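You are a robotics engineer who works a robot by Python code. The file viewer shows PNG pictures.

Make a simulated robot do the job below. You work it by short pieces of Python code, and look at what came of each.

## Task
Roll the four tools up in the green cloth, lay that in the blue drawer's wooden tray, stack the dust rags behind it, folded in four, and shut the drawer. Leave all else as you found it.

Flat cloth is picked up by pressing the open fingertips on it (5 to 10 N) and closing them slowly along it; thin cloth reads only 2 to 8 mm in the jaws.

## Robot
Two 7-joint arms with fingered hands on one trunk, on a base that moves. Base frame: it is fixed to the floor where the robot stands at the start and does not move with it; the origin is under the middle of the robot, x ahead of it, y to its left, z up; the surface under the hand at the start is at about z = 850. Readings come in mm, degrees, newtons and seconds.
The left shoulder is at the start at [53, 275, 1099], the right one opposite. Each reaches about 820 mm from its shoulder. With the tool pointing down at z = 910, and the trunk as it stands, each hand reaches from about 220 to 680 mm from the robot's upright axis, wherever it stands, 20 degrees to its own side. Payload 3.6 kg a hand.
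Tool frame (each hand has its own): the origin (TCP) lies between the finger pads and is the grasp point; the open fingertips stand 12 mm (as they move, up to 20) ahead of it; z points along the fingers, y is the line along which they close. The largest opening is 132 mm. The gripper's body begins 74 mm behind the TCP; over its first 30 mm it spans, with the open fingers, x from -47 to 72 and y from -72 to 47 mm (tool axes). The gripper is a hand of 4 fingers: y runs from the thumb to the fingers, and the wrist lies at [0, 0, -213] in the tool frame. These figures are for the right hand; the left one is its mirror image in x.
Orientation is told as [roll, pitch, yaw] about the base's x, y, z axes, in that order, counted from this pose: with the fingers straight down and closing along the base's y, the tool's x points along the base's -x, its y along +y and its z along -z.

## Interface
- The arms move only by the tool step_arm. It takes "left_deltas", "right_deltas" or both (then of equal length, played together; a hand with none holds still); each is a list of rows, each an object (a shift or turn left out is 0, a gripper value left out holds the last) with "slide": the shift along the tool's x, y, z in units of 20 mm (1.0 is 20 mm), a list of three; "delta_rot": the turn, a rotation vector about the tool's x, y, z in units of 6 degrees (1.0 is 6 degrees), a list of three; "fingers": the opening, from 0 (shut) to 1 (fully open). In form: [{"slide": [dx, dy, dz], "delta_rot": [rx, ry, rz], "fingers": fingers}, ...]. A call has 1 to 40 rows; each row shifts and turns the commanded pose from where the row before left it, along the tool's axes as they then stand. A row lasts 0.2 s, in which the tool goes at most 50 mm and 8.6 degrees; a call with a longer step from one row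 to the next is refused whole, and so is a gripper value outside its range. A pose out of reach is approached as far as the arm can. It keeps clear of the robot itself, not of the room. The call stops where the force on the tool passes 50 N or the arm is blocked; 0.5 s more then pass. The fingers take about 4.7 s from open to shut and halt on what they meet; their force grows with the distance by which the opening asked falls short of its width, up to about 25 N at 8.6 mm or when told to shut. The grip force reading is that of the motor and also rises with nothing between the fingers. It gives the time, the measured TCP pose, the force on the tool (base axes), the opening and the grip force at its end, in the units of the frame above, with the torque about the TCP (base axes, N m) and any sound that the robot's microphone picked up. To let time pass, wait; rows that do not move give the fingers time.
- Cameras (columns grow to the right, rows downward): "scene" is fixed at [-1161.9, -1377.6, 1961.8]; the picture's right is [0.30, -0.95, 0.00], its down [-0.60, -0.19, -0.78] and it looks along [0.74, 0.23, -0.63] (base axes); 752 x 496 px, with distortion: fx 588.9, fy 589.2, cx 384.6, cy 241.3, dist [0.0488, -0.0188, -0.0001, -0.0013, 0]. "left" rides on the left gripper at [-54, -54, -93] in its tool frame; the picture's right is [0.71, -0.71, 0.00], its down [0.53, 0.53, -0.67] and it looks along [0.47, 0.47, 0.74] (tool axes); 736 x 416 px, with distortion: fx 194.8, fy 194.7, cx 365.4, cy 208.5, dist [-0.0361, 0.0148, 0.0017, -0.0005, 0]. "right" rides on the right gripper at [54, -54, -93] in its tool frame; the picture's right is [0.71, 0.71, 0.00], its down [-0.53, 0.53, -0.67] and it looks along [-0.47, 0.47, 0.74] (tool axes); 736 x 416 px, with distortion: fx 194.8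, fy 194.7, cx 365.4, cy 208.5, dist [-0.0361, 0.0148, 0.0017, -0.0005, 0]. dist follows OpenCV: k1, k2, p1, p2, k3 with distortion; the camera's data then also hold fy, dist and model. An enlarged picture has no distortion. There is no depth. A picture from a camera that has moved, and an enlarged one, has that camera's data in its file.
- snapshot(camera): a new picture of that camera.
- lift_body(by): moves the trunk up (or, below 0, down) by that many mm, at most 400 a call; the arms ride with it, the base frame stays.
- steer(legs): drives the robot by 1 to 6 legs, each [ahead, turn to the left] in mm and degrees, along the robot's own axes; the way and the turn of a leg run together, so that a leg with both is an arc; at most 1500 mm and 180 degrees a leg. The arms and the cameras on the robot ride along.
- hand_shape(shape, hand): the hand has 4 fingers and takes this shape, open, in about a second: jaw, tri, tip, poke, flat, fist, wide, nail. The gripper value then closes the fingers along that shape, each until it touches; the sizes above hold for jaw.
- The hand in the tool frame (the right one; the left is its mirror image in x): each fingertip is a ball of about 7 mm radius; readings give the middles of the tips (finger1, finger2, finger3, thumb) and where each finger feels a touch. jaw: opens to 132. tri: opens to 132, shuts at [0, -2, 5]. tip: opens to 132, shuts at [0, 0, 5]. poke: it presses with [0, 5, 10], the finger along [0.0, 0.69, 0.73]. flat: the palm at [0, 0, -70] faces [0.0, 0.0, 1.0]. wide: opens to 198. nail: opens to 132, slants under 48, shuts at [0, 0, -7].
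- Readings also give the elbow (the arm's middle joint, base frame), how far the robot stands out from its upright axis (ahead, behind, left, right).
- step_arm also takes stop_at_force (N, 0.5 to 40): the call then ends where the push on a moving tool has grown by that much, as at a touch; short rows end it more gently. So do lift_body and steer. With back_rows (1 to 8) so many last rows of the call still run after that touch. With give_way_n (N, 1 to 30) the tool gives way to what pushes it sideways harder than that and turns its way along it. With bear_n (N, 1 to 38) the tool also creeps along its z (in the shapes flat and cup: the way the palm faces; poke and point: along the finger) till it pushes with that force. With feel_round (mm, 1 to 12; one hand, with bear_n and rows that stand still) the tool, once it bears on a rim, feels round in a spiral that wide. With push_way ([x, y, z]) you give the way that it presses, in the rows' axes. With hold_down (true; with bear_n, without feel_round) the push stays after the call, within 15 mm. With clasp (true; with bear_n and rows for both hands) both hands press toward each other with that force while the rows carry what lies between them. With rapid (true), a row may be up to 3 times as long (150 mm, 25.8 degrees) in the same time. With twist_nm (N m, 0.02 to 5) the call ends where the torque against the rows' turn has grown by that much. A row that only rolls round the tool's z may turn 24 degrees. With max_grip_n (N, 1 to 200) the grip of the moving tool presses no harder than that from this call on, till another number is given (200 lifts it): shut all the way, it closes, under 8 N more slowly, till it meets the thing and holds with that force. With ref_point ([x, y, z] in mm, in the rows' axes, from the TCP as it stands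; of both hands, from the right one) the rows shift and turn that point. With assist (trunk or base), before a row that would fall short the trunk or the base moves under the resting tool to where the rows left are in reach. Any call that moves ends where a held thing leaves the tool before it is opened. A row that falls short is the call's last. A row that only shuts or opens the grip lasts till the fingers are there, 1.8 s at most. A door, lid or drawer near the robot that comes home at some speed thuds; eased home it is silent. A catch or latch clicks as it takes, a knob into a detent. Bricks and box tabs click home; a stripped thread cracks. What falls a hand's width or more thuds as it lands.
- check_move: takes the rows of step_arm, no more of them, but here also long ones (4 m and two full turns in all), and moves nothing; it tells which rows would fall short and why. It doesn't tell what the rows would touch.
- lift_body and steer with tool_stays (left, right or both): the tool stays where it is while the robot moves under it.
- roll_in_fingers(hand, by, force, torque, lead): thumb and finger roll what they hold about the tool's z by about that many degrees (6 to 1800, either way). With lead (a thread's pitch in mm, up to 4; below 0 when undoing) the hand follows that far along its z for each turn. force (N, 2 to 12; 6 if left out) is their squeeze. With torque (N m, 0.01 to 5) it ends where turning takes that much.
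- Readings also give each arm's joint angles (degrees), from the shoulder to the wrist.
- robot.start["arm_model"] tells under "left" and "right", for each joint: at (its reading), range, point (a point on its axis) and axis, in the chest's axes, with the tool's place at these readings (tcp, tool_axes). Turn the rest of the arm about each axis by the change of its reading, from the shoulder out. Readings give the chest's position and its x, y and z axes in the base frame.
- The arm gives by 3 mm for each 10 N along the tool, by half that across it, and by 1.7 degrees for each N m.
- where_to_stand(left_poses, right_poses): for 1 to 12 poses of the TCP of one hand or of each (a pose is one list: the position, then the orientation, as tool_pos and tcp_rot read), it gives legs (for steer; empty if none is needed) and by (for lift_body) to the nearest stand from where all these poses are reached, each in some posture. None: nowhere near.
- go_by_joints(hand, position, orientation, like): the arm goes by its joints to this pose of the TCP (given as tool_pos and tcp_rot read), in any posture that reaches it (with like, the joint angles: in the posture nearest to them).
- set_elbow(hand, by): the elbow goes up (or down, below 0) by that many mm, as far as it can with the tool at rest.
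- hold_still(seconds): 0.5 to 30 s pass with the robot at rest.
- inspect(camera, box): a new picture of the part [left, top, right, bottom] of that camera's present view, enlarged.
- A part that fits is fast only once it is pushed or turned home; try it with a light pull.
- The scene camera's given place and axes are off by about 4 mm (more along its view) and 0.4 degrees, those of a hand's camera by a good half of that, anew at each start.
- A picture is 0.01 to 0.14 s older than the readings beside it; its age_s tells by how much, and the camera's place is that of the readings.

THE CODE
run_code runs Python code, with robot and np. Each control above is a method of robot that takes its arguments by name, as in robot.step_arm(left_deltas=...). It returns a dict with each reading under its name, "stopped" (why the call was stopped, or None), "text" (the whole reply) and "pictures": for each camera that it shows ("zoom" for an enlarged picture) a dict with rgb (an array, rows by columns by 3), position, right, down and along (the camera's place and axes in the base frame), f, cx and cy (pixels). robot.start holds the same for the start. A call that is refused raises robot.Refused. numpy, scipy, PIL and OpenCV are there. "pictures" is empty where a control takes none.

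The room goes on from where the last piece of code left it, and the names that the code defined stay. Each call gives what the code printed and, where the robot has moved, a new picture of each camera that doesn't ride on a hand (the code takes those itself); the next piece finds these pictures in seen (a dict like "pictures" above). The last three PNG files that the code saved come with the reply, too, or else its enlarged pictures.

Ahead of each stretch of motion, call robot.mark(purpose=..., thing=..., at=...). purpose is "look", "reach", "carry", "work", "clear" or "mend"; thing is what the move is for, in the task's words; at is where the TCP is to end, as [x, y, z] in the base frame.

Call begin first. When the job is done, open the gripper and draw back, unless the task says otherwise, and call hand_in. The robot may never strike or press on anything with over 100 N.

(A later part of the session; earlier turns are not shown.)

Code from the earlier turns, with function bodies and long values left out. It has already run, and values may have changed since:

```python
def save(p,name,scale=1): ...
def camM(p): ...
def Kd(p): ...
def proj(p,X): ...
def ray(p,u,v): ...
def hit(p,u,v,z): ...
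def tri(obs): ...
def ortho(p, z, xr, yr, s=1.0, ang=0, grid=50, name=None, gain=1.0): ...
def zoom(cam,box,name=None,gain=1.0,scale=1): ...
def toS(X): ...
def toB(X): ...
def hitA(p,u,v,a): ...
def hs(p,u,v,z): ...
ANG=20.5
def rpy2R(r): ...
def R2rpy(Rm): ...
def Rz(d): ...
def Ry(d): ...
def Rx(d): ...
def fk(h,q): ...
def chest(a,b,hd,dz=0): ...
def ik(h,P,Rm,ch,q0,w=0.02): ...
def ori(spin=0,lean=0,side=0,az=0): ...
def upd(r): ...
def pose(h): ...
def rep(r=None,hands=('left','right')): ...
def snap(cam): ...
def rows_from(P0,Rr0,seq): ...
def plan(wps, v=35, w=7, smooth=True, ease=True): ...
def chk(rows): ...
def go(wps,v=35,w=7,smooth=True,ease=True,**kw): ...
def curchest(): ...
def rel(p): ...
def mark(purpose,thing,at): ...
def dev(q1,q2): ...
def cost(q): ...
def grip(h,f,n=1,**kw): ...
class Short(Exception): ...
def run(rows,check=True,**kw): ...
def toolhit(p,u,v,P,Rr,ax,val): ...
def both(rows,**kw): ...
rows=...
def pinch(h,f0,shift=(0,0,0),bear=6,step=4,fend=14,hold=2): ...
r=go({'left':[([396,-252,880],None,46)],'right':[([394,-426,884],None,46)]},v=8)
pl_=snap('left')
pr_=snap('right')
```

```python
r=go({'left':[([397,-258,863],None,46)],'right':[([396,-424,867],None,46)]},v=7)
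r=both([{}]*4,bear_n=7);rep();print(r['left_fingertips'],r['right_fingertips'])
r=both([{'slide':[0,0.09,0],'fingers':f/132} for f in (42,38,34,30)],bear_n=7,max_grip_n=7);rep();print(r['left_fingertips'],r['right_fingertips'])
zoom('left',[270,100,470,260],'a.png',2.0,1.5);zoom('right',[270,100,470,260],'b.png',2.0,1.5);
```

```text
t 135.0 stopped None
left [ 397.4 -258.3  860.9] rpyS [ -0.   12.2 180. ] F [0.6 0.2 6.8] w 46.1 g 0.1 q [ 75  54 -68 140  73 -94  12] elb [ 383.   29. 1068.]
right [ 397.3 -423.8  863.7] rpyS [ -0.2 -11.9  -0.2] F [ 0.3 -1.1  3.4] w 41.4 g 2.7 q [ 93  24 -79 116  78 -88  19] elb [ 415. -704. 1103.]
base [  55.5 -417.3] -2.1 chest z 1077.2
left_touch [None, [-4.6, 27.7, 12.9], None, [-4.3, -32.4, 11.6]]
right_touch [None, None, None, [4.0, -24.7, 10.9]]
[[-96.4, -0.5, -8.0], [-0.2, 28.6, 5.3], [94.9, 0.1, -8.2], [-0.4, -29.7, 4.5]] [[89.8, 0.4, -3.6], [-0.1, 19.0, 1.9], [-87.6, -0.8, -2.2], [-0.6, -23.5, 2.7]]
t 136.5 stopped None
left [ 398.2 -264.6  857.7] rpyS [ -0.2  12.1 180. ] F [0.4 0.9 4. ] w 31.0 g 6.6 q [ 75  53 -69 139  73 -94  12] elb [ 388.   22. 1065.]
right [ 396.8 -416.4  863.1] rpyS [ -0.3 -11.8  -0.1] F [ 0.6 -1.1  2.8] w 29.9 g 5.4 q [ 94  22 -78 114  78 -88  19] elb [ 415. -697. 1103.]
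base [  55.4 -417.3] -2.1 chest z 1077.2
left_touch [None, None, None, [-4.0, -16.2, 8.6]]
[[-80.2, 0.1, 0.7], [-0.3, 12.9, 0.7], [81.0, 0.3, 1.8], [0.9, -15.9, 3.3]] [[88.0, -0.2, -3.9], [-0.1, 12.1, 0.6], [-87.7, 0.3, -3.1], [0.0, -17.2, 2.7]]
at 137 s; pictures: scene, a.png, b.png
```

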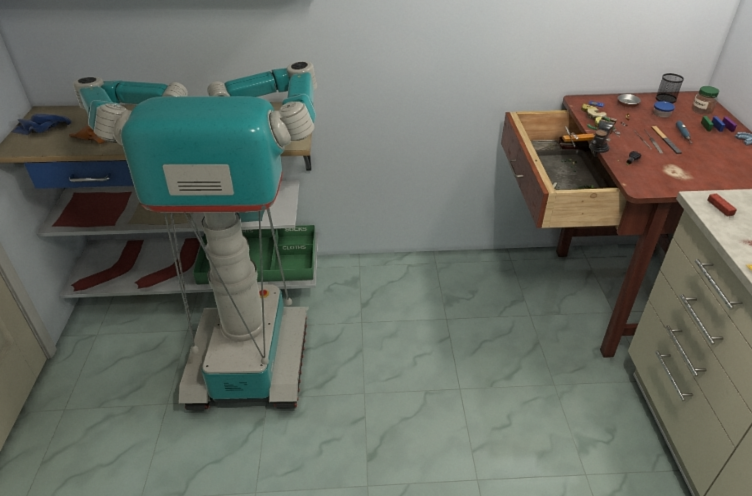

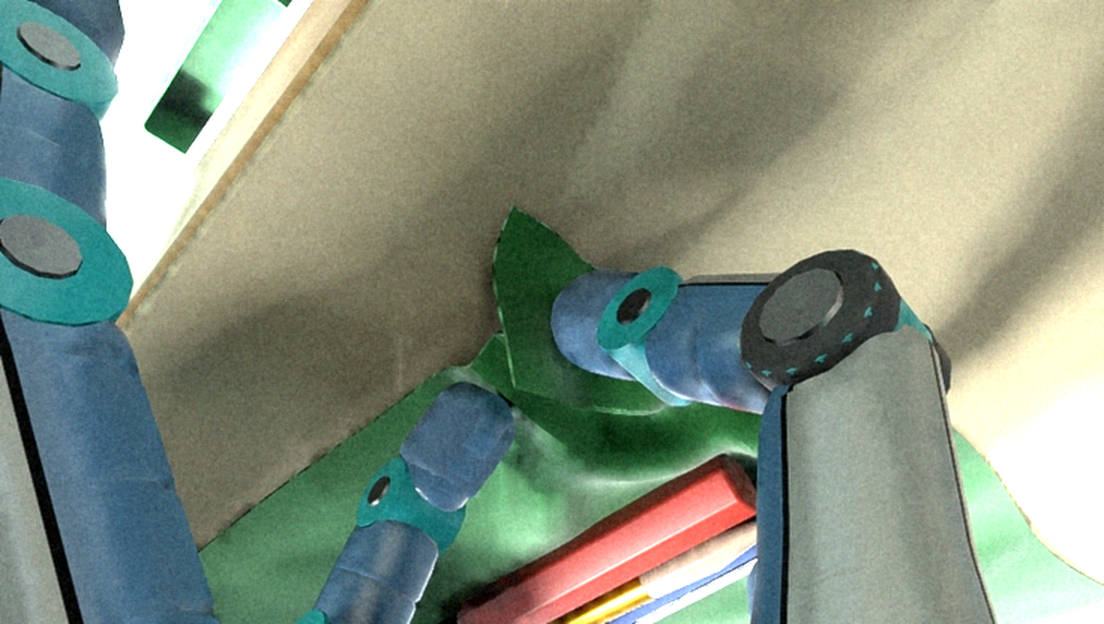

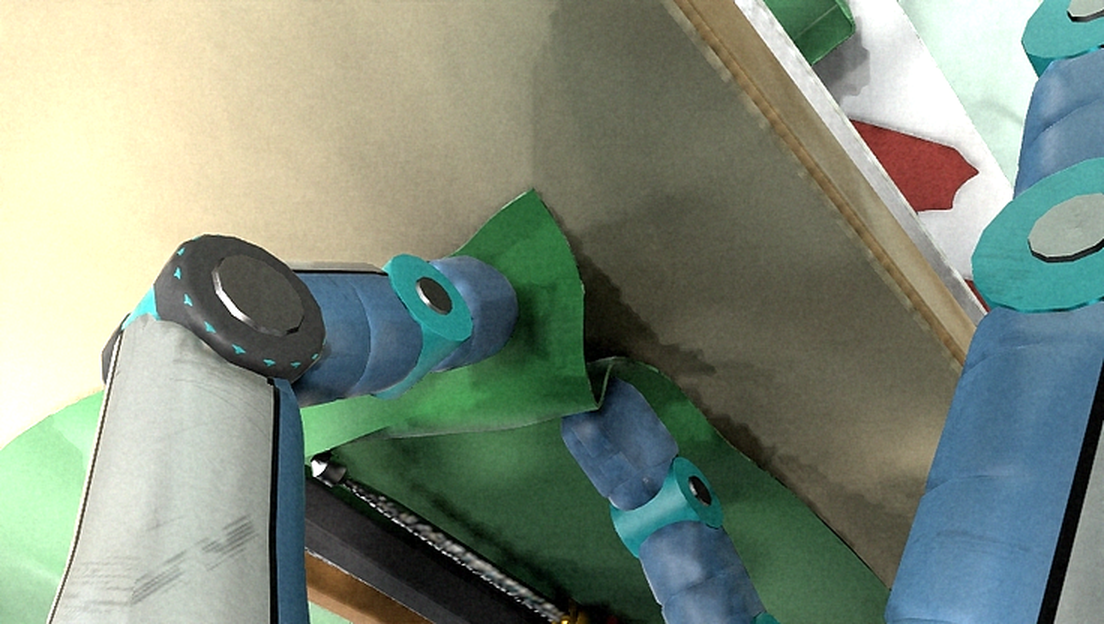

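```python
r=both([{'fingers':0}]+[{}],max_grip_n=15);rep();print(r['left_fingertips'],r['right_fingertips'])
mark('work','green cloth',[505,-264,880])
r=go({'left':[([412,-263,892],ori(180,8),None)],'right':[([411,-418,897],ori(0,8),None)]},v=8);rep();print(r['left_fingertips'],r['right_fingertips'])
zoom('left',[200,60,540,300],'a.png',2.0,1.5);zoom('right',[200,60,540,300],'b.png',2.0,1.5);
```

```text
t 138.1 stopped None
left [ 397.9 -265.2  858. ] rpyS [ -0.1  12.1 180. ] F [-0.1  0.4  5.8] w 14.4 g 15.2 q [ 75  53 -69 139  73 -94  12] elb [ 388.   21. 1065.]
right [ 396.9 -415.9  862.7] rpyS [ -0.1 -11.8  -0.2] F [0.3 1.1 0.7] w 14.4 g 14.6 q [ 94  22 -79 114  78 -88  19] elb [ 415. -697. 1102.]
base [  55.5 -417.3] -2.1 chest z 1077.3
left_touch [None, None, None, [-4.3, -7.9, 9.2]]
[[-77.1, -0.4, 3.1], [0.0, 4.6, -0.3], [77.3, 0.6, 3.4], [-0.3, -8.4, 2.1]] [[81.1, 0.7, 0.9], [0.0, 4.7, -0.7], [-77.9, -0.3, 2.8], [0.1, -8.8, 3.4]]
t 140.0 stopped None
left [ 412.7 -263.1  890.9] rpyS [   0.3    8.  -179.9] F [ 0.2 -0.2  0.1] w 9.4 g 6.9 q [ 78  55 -64 134  83 -94   6] elb [ 386.   28. 1087.]
right [ 411.4 -418.5  897. ] rpyS [ 0.1 -8.2  0.2] F [0.3 0.1 0.3] w 10.4 g 15.1 q [ 95  25 -74 110  85 -90  13] elb [ 414. -706. 1118.]
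base [  55.4 -417.3] -2.1 chest z 1077.2
[[-75.7, 0.0, 3.9], [0.2, 5.3, 2.1], [75.5, -0.1, 4.0], [0.0, -7.9, 3.7]] [[75.9, 0.5, 3.5], [-0.3, 3.7, 1.4], [-75.5, 0.2, 3.6], [-0.2, -8.1, 3.0]]
at 140 s; pictures: scene, a.png, b.png
```

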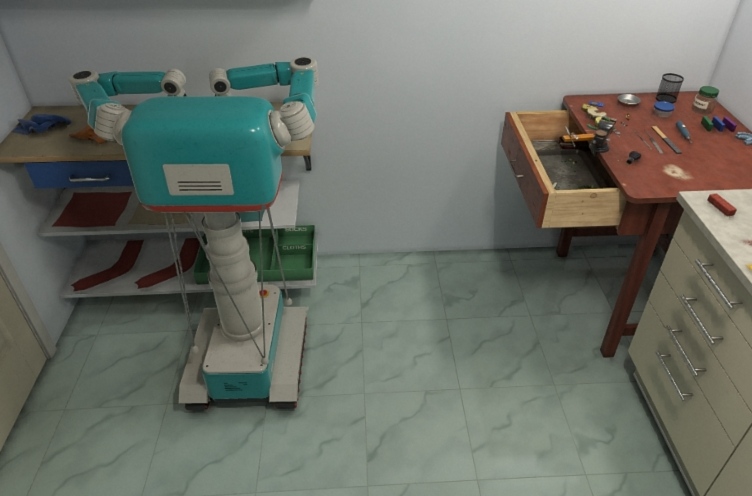

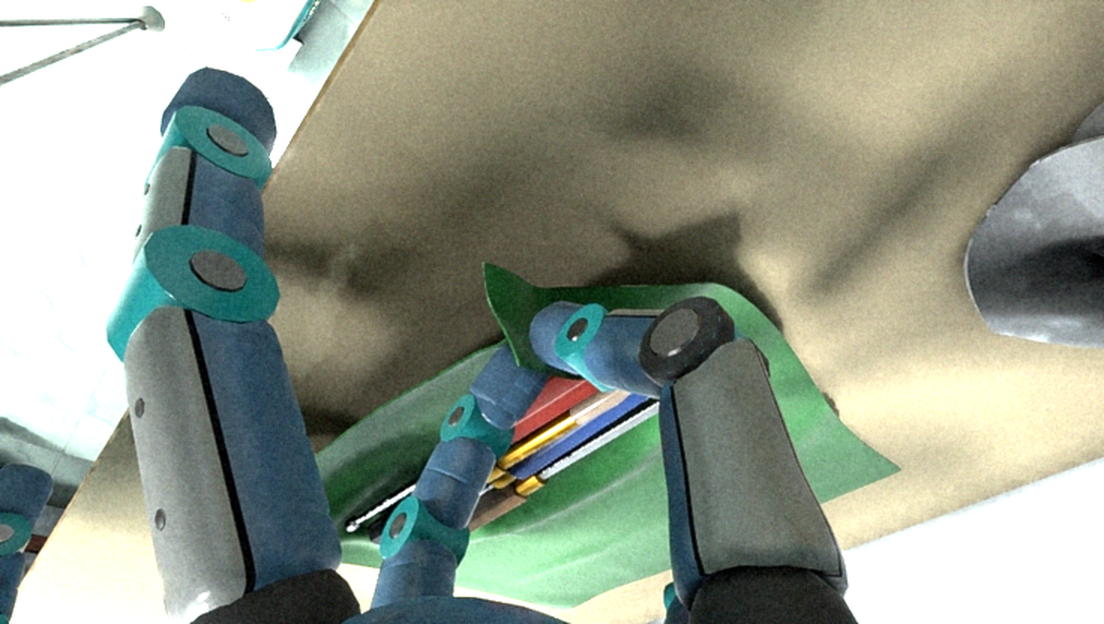

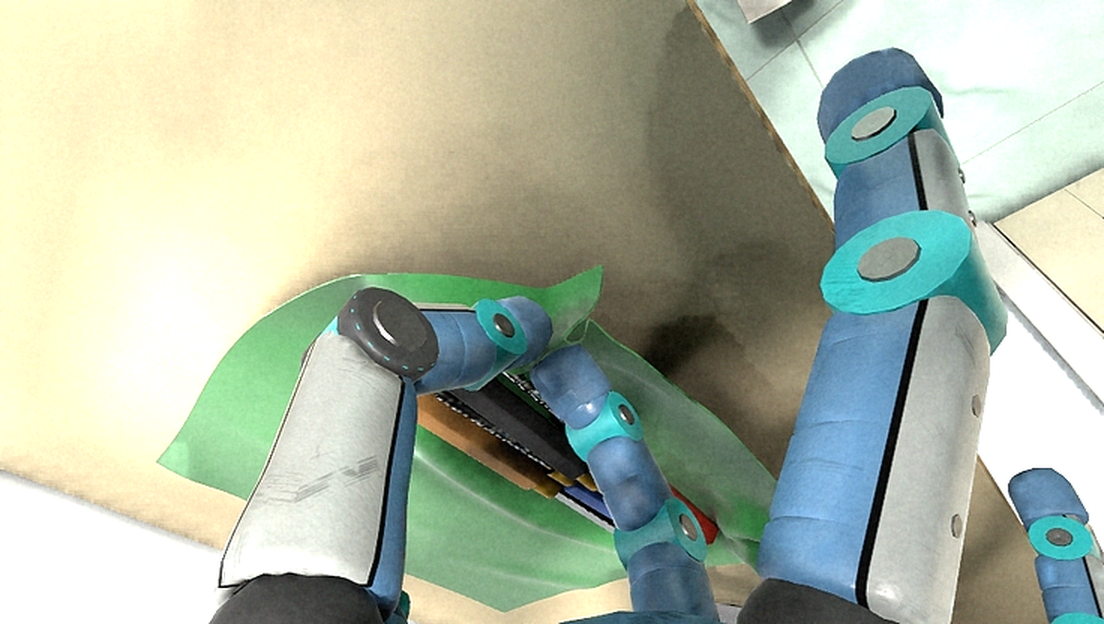

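```python
DZR=4.5
r=go({'left':[([440,-262,896],ori(180,3),None),([475,-261,896],ori(180,-2),None),([505,-260,888],ori(180,-6),None)],'right':[([440,-419,896+DZR],ori(0,3),None),([475,-420,896+DZR],ori(0,-2),None),([505,-421,888+DZR],ori(0,-6),None)]},v=10);rep();print(r['left_fingertips'],r['right_fingertips'])
zoom('left',[160,20,580,300],'a.png',2.0,1.5);zoom('right',[160,20,580,300],'b.png',2.0,1.5);
```

```text
t 142.7 stopped None
left [ 504.7 -259.7  887.4] rpyS [  -0.4   -5.8 -179.9] F [0.4 0.3 0.5] w 7.9 g 6.9 q [ 79  49 -64 102  94 -97 -19] elb [ 401.   -1. 1080.]
right [ 504.7 -420.4  892.2] rpyS [0.2 6.  0.3] F [ 0.1  0.1 -0.1] w 10.4 g 15.6 q [ 93  21 -71  78  96 -93 -17] elb [ 415. -689. 1098.]
base [  55.4 -417.3] -2.1 chest z 1077.2
[[-75.7, 0.0, 3.9], [-0.5, 4.5, 2.6], [75.5, -0.1, 4.0], [-0.1, -7.5, 3.7]] [[75.9, 0.5, 3.5], [-0.3, 3.7, 1.4], [-75.5, 0.2, 3.6], [-0.2, -8.1, 3.0]]
at 143 s; pictures: scene, a.png, b.png
```

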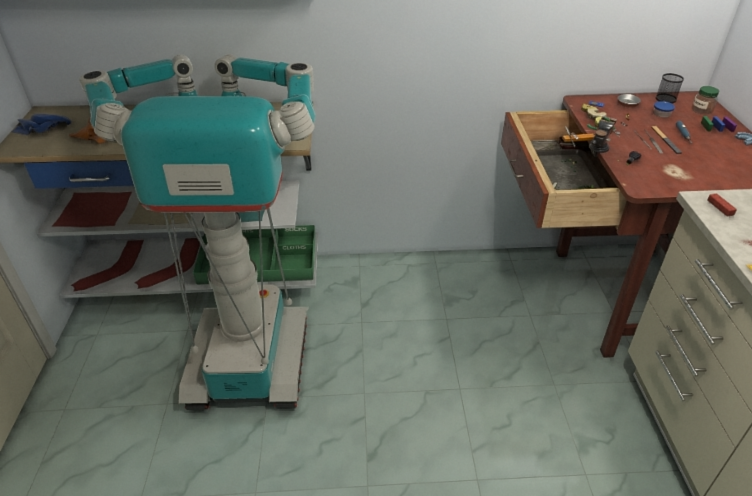

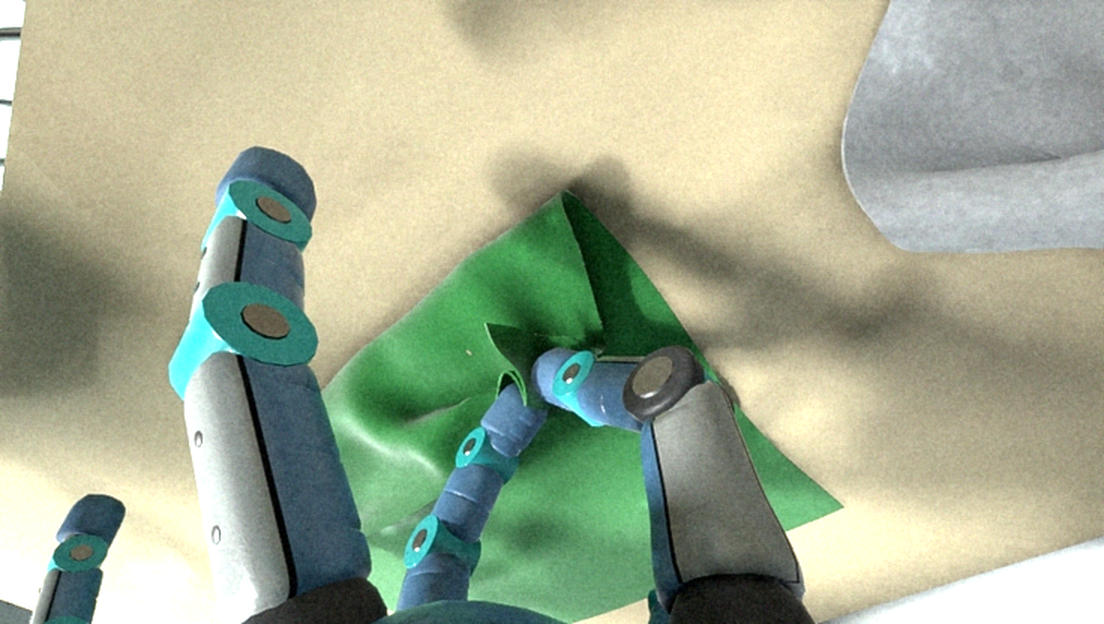

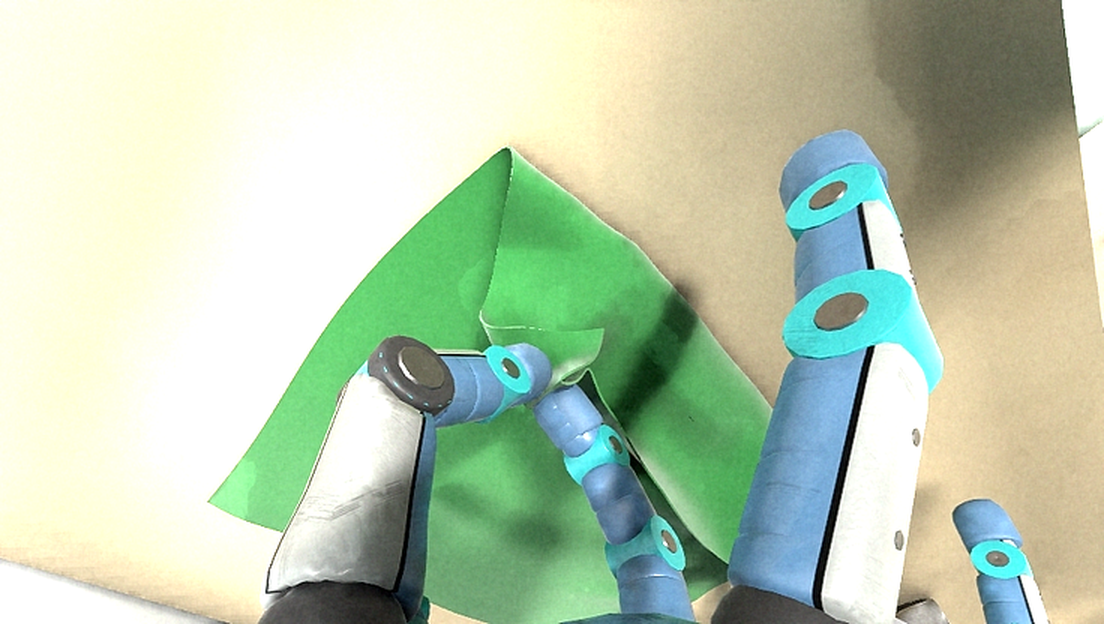

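```python
def hz(h): return 850.0 if h=='left' else 854.5
def top(h,xr,yr,s=3,name='a.png',dz=0,gain=1.6,box=None,grid=20):
    p=snap(h) if box is None else zoom(h,box)
    ortho(p,hz(h)+dz,xr,yr,s,ang=ANG,name=name,gain=gain,grid=grid);return p
pa=top('left',(400,690),(-480,-180),3,'a.png',dz=8,box=[160,20,580,300]);pb=top('right',(400,690),(-500,-200),3,'b.png',dz=8,box=[160,20,580,300],gain=1.2)
```

```text
at 143 s; pictures: a.png, b.png
```

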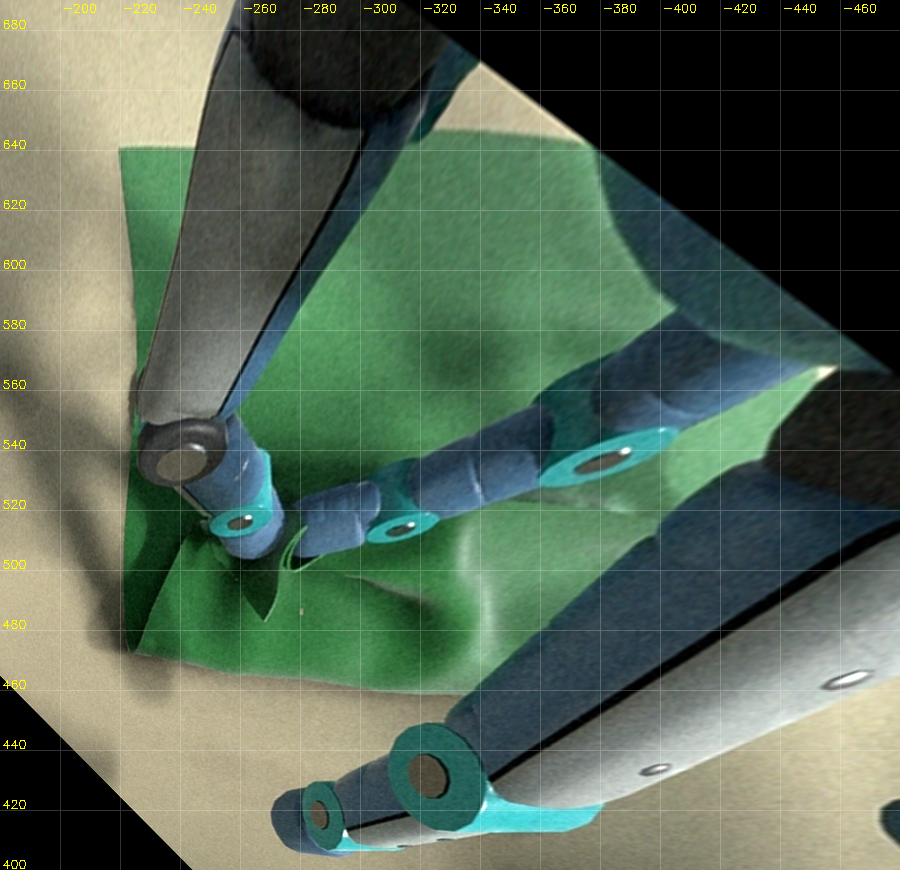

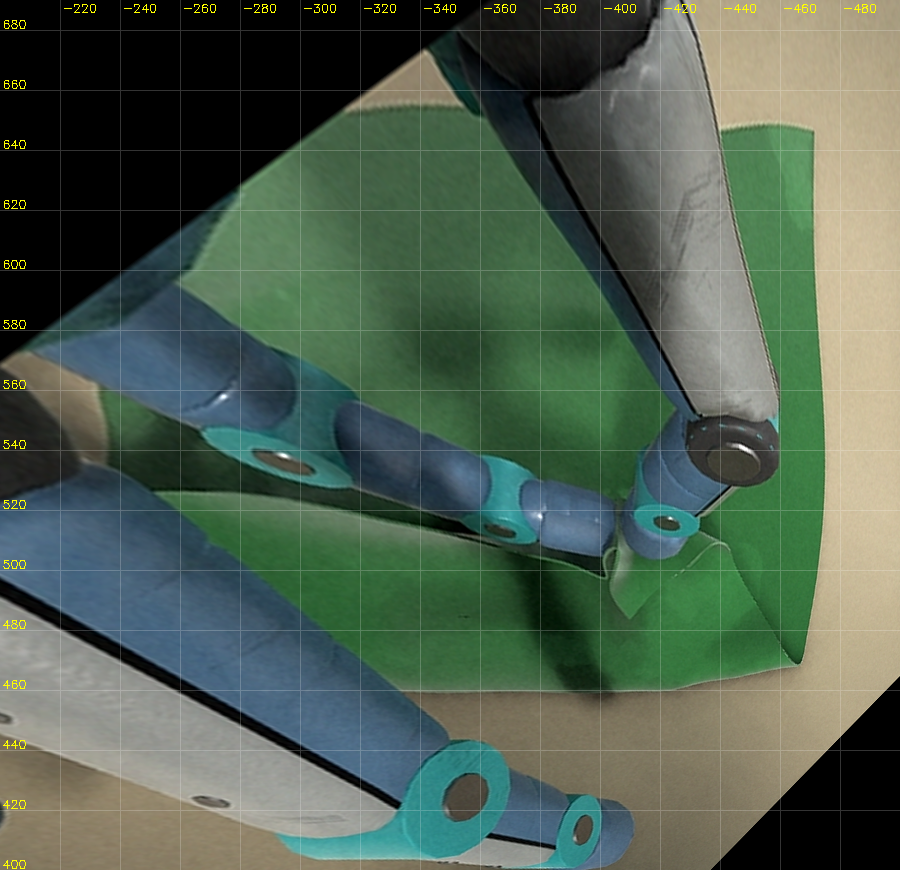

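```python
r=go({'left':[([527,-259,882],ori(180,-7),None),([542,-258,873],ori(180,-6),None)],'right':[([529,-422,882+DZR],ori(0,-7),None),([545,-423,873+DZR],ori(0,-6),None)]},v=7);rep()
pa=top('left',(420,690),(-480,-180),3,'a.png',dz=8,box=[160,20,580,300]);pb=top('right',(420,690),(-500,-200),3,'b.png',dz=8,box=[160,20,580,300],gain=1.2)
save(pb,'c.png',1.5)
```

```text
t 144.8 stopped None
left [ 541.8 -258.5  872.6] rpyS [  0.1  -6.3 179.9] F [-0.1 -0.4  0.6] w 7.9 g 7.2 q [ 79  46 -65  92  92 -96 -26] elb [ 408.  -15. 1072.]
right [ 544.8 -424.   877.5] rpyS [-0.3  5.9 -0.3] F [0.2 0.  0.2] w 10.4 g 15.1 q [ 92  17 -72  65  94 -93 -25] elb [ 415. -670. 1091.]
base [  55.4 -417.3] -2.1 chest z 1077.2
at 145 s; pictures: scene, a.png, b.png, c.png
```

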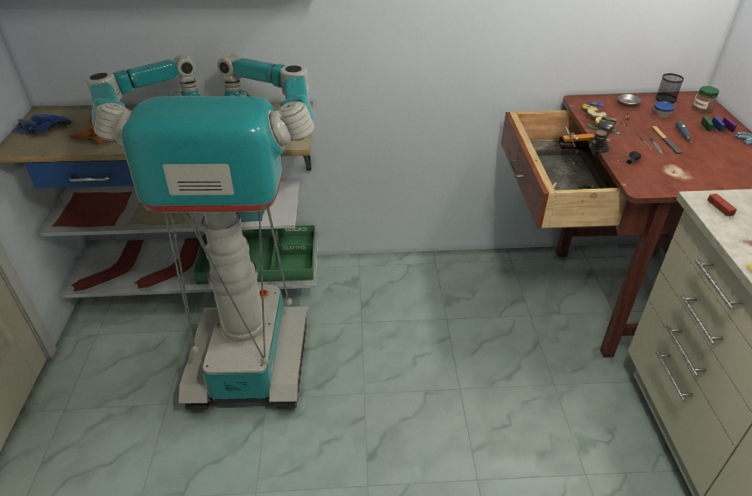

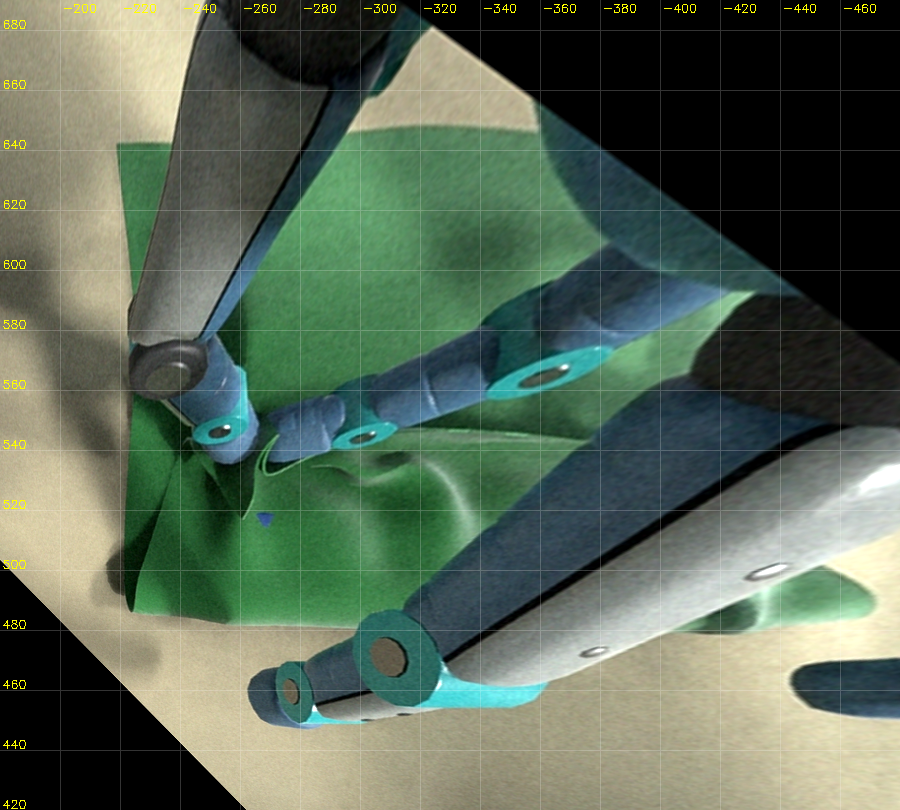

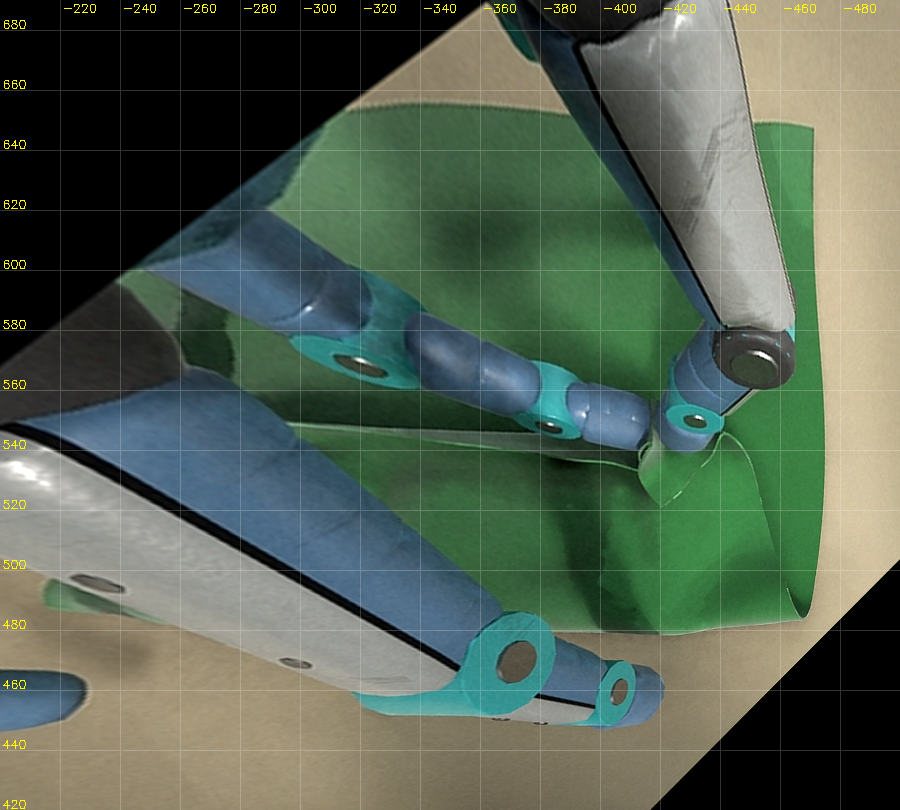

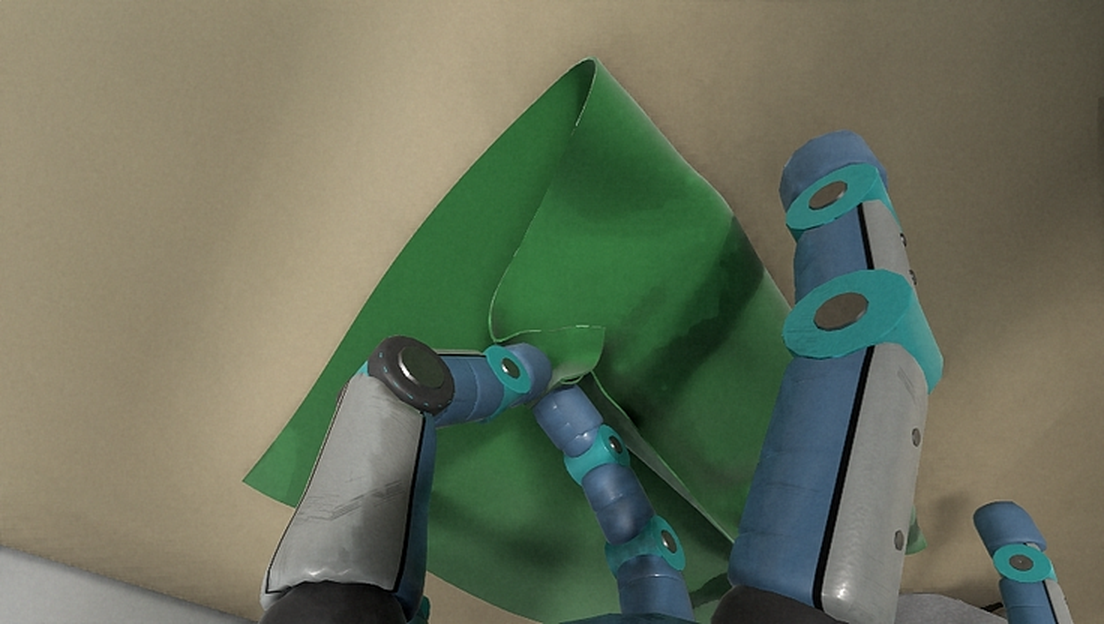

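```python
mark('clear','green cloth',[540,-240,910])
r=go({'left':[([545,-255,867],ori(180,-4),None),([549,-248,866],None,24),([556,-236,872],None,40),([545,-225,915],ori(180,0),50)],'right':[([548,-426,867+DZR],ori(0,-4),None),([552,-433,866+DZR],None,24),([559,-445,872+DZR],None,40),([548,-456,915+DZR],ori(0,0),50)]},v=[5,3,5,15]);rep()
pa=top('left',(420,690),(-490,-190),3,'a.png',dz=8,box=[160,20,580,300]);pb=top('right',(420,690),(-490,-190),3,'b.png',dz=8,box=[160,20,580,300],gain=1.2)
save(pb,'c.png',1.5)
```

```text
t 147.8 stopped None
left [ 545.2 -224.6  915.3] rpyS [ -0.1  -0.2 179.9] F [ 0.3 -0.2  0.4] w 49.0 g 0.0 q [ 81  54 -63  99  92 -96 -26] elb [ 391.   19. 1100.]
right [ 548.  -455.9  919.7] rpyS [0.  0.3 0.2] F [ 0.4  0.  -0.1] w 50.0 g 0.1 q [ 95  26 -71  77  94 -93 -22] elb [ 414. -712. 1119.]
base [  55.5 -417.3] -2.1 chest z 1076.6
at 148 s; pictures: scene, a.png, b.png, c.png
```

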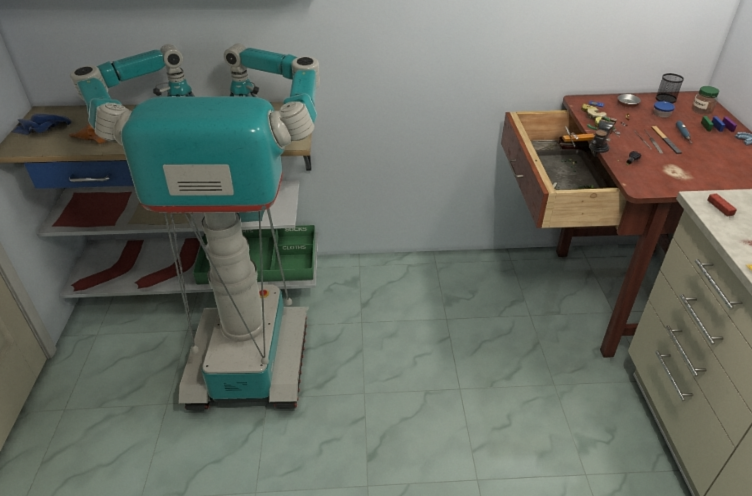

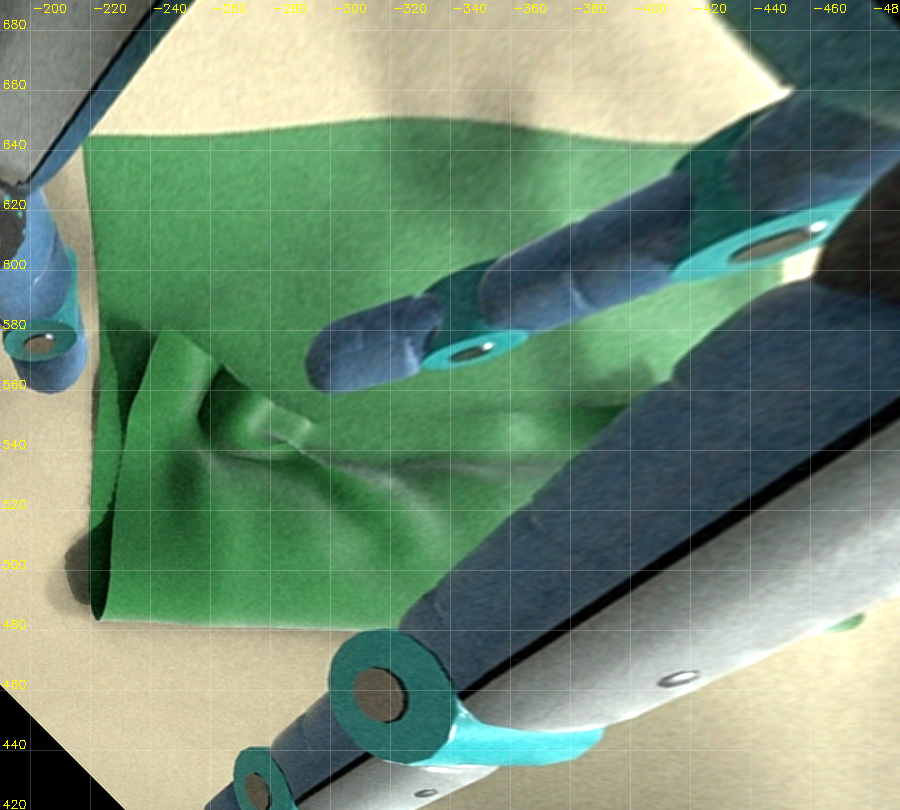

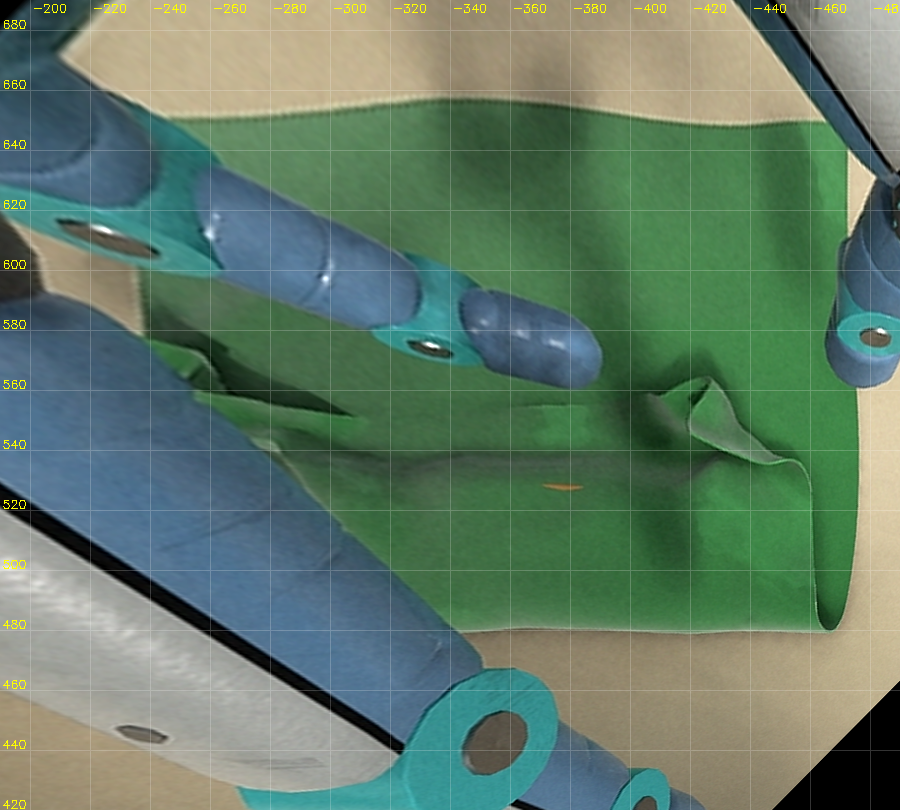

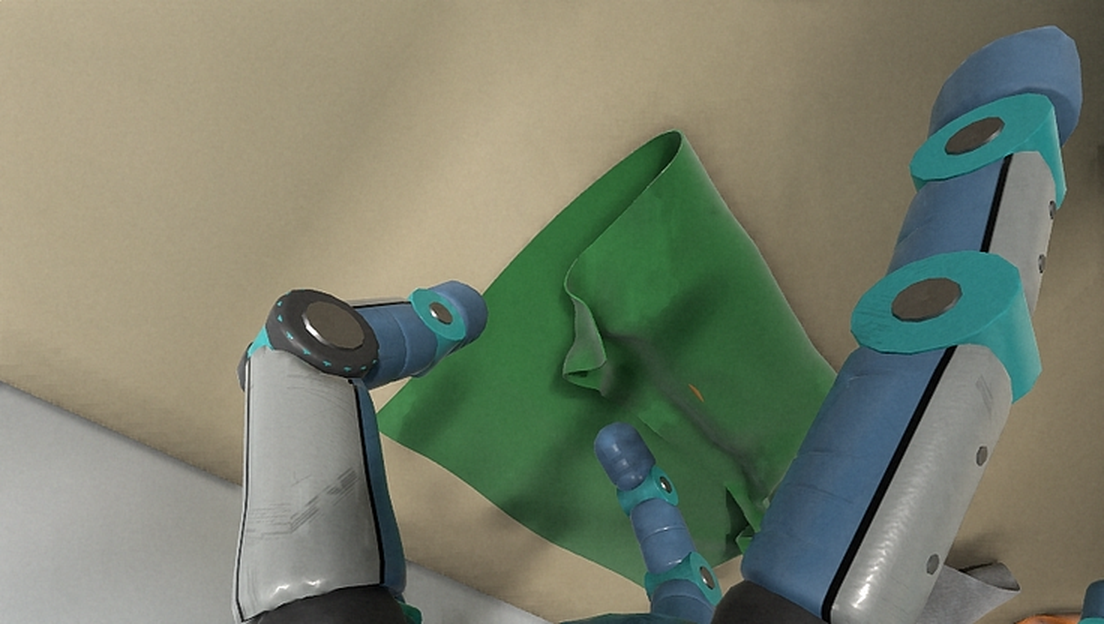

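```python
mark('reach','green cloth roll',[506,-342,865])
r=go({'left':[([520,-290,915],ori(-145,0),None)],'right':[([515,-550,900],ori(40,0),132)]},v=20,w=8)
r=upd(robot.hand_shape(shape='jaw',hand='left'))
r=go({'left':[([506,-342,895],ori(-135,0),92),([506,-342,872],None,92)],'right':[([512,-550,885],ori(45,0),132),(None,None,None)]},v=[12,8]);rep()
pa=top('left',(420,690),(-490,-190),3,'a.png',dz=8,box=[160,20,580,300])
zoom('right',[220,130,520,310],'b.png',1.5,1.5);
```

```text
t 152.9 stopped None
left [ 505.5 -342.6  871.6] rpyS [   0.1    0.  -135.2] F [ 0.2 -0.1  0.5] w 90.4 g 0.1 q [ 82  37 -67  99  86 -93  35] elb [ 424.  -65. 1072.]
right [ 511.9 -550.3  885.2] rpyS [ 0.1  0.3 45.2] F [ 0.4 -0.1  0.5] w 131.0 g 0.1 q [ 86  43 -71  99  91 -90 -64] elb [ 391. -812. 1100.]
base [  55.5 -417.3] -2.1 chest z 1077.8
at 153 s; pictures: scene, a.png, b.png
```

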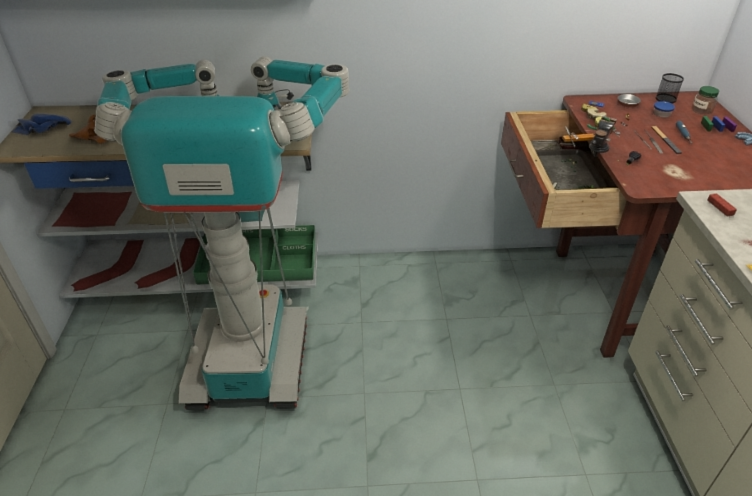

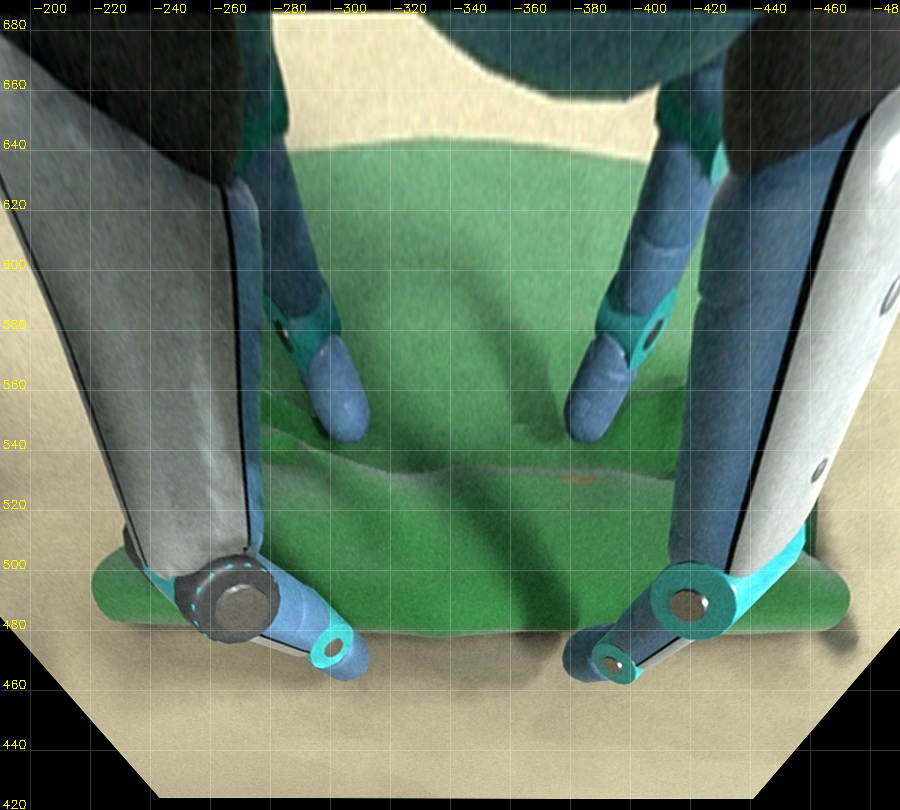

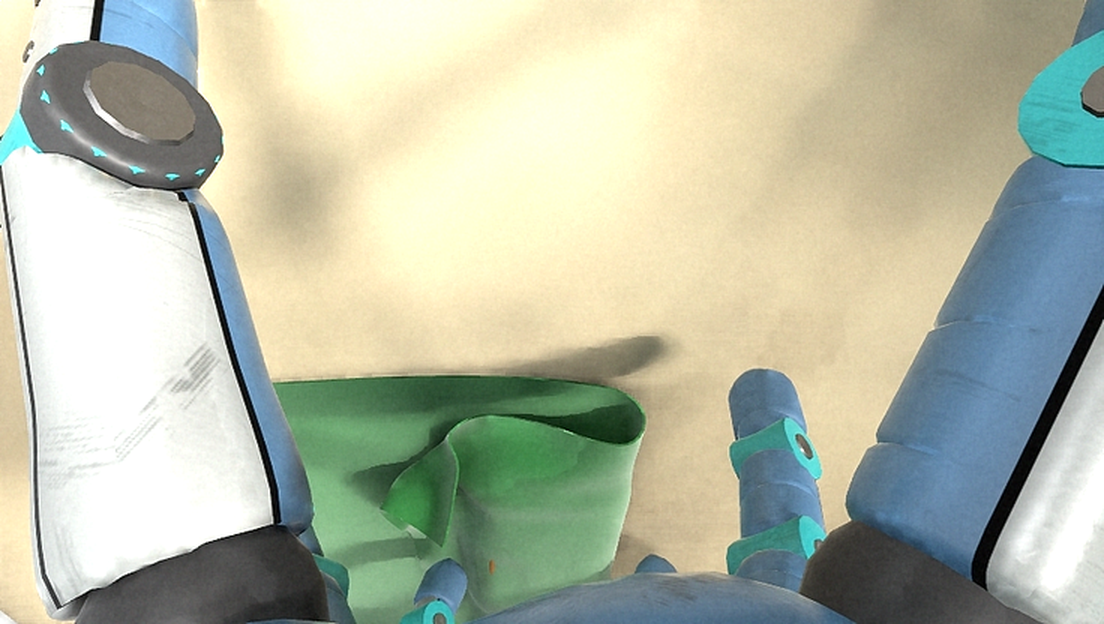

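```python
mark('work','green cloth roll',[516,-342,864])
r=go({'left':[([506,-342,864],None,None)],'right':[([520,-520,917],ori(45,0,35),None)]},v=12,w=8)
r=go({'left':[([509,-342,864],None,80),([513,-342,864],None,70),([516,-342,864],None,60),([518,-342,864],None,50)]},v=2.5,ease=False,smooth=False,max_grip_n=7);rep(hands=['left']);print(r['left_fingertips'])
pa=top('left',(420,690),(-490,-190),3,'a.png',dz=12,box=[160,20,580,300])
zoom('right',[270,150,470,290],'b.png',1.5,1.5);
```

```text
t 156.1 stopped None
left [ 517.9 -341.9  865. ] rpyS [   0.1    0.  -135.2] F [ 0.6 -0.2  0.8] w 52.6 g 7.0 q [ 82  36 -68  96  85 -93  32] elb [ 424.  -67. 1069.]
base [  55.5 -417.3] -2.1 chest z 1077.3
[[-31.0, -0.3, 4.8], [0.1, 32.5, 4.6], [32.3, 0.0, 5.1], [-0.3, -32.7, 5.3]]
at 157 s; pictures: scene, a.png, b.png
```

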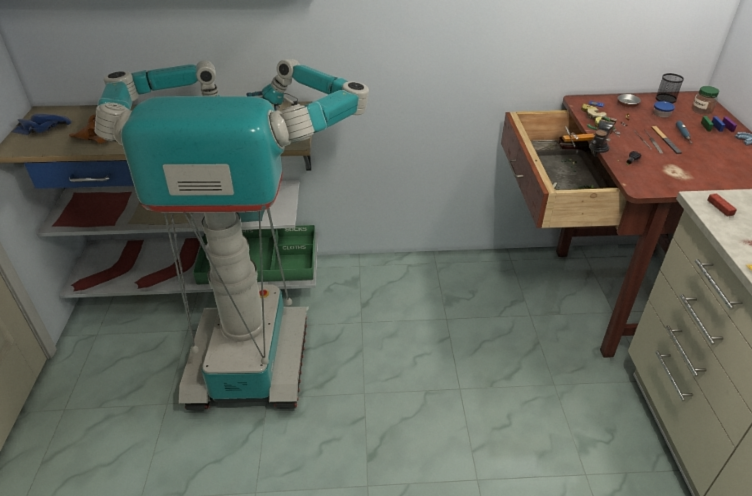

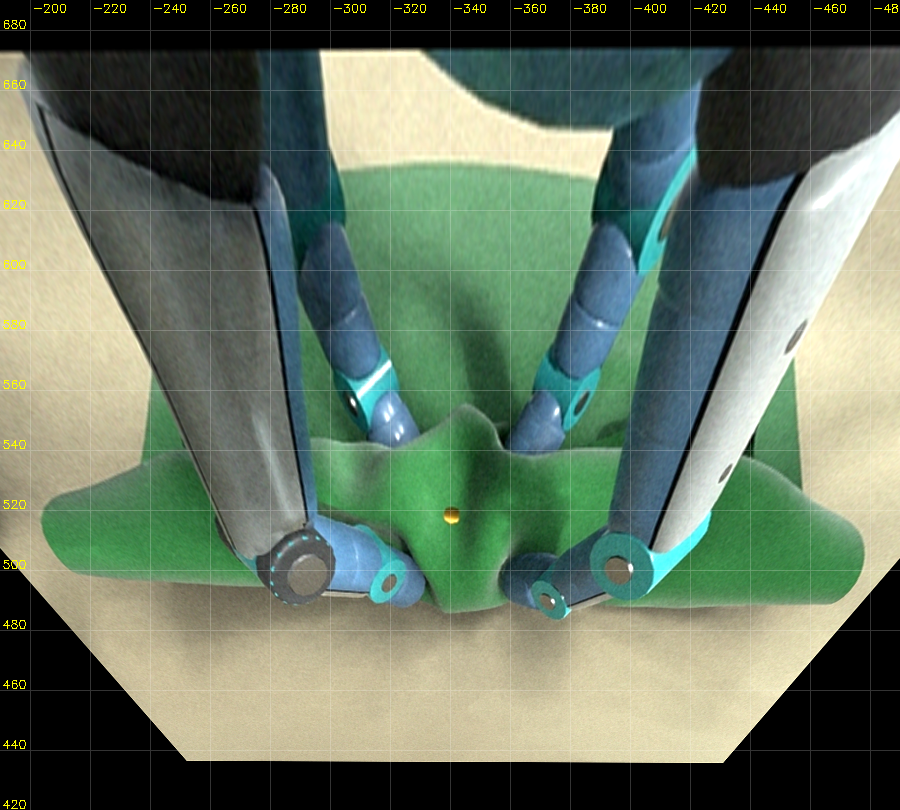

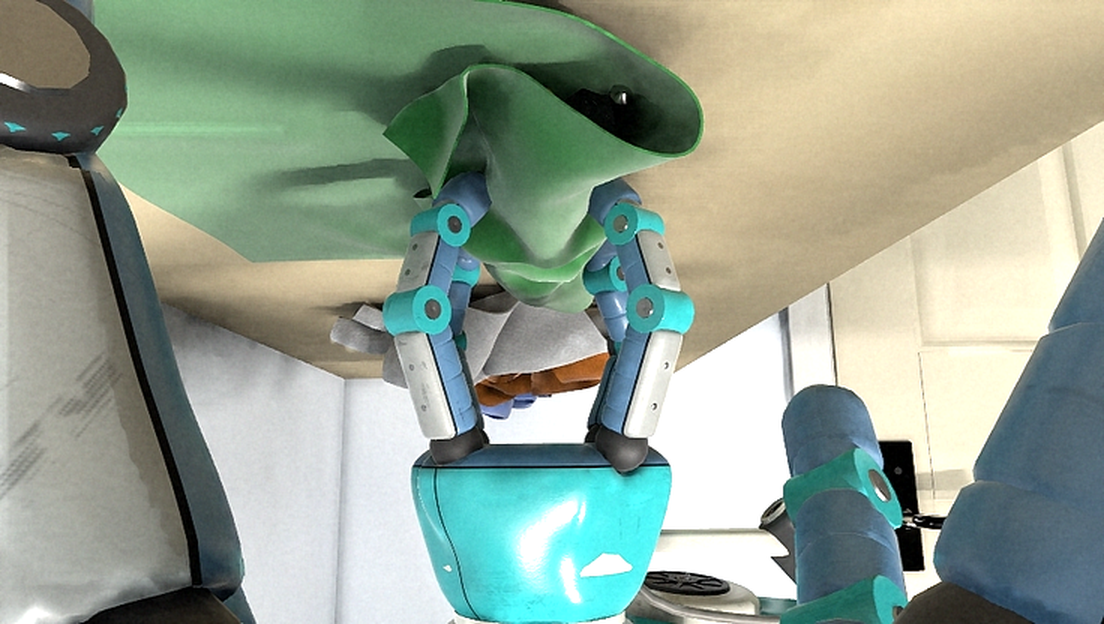

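```python
def tcp_for(tip_a,tip_z,off,lean,b):
    # TCP that puts the tip pair at tool offset off (+ toward wall) at (tip_a,tip_z)
    t=np.radians(lean);fw=np.array([np.cos(t),np.sin(t)]);zt=np.array([np.sin(t),-np.cos(t)])
    p=np.array([tip_a,tip_z])-off*fw-5*zt;return [p[0],b,p[1]]
wl=[(tcp_for(541-70*s,860,23,-55*s,-342),ori(-135,-55*s),None) for s in np.linspace(0.125,1,8)]
wr=[([520-50*s,-520,917],None,None) for s in np.linspace(0.125,1,8)]
rows=plan({'left':wl,'right':wr},v=10,w=4.5,smooth=False)
print(chk(rows))
```

```text
every row is in reach
left fingertips at the last pose, as now bent (base frame): [[545.0, -184.0, 896.0], [567.0, -176.0, 861.0], [552.0, -136.0, 861.0], [529.0, -144.0, 896.0]]
right fingertips at the last pose, as now bent (base frame): [[580.0, -404.0, 885.0], [558.0, -299.0, 943.0], [668.0, -252.0, 964.0], [685.0, -341.0, 883.0]]
at 157 s; pictures: scene
```

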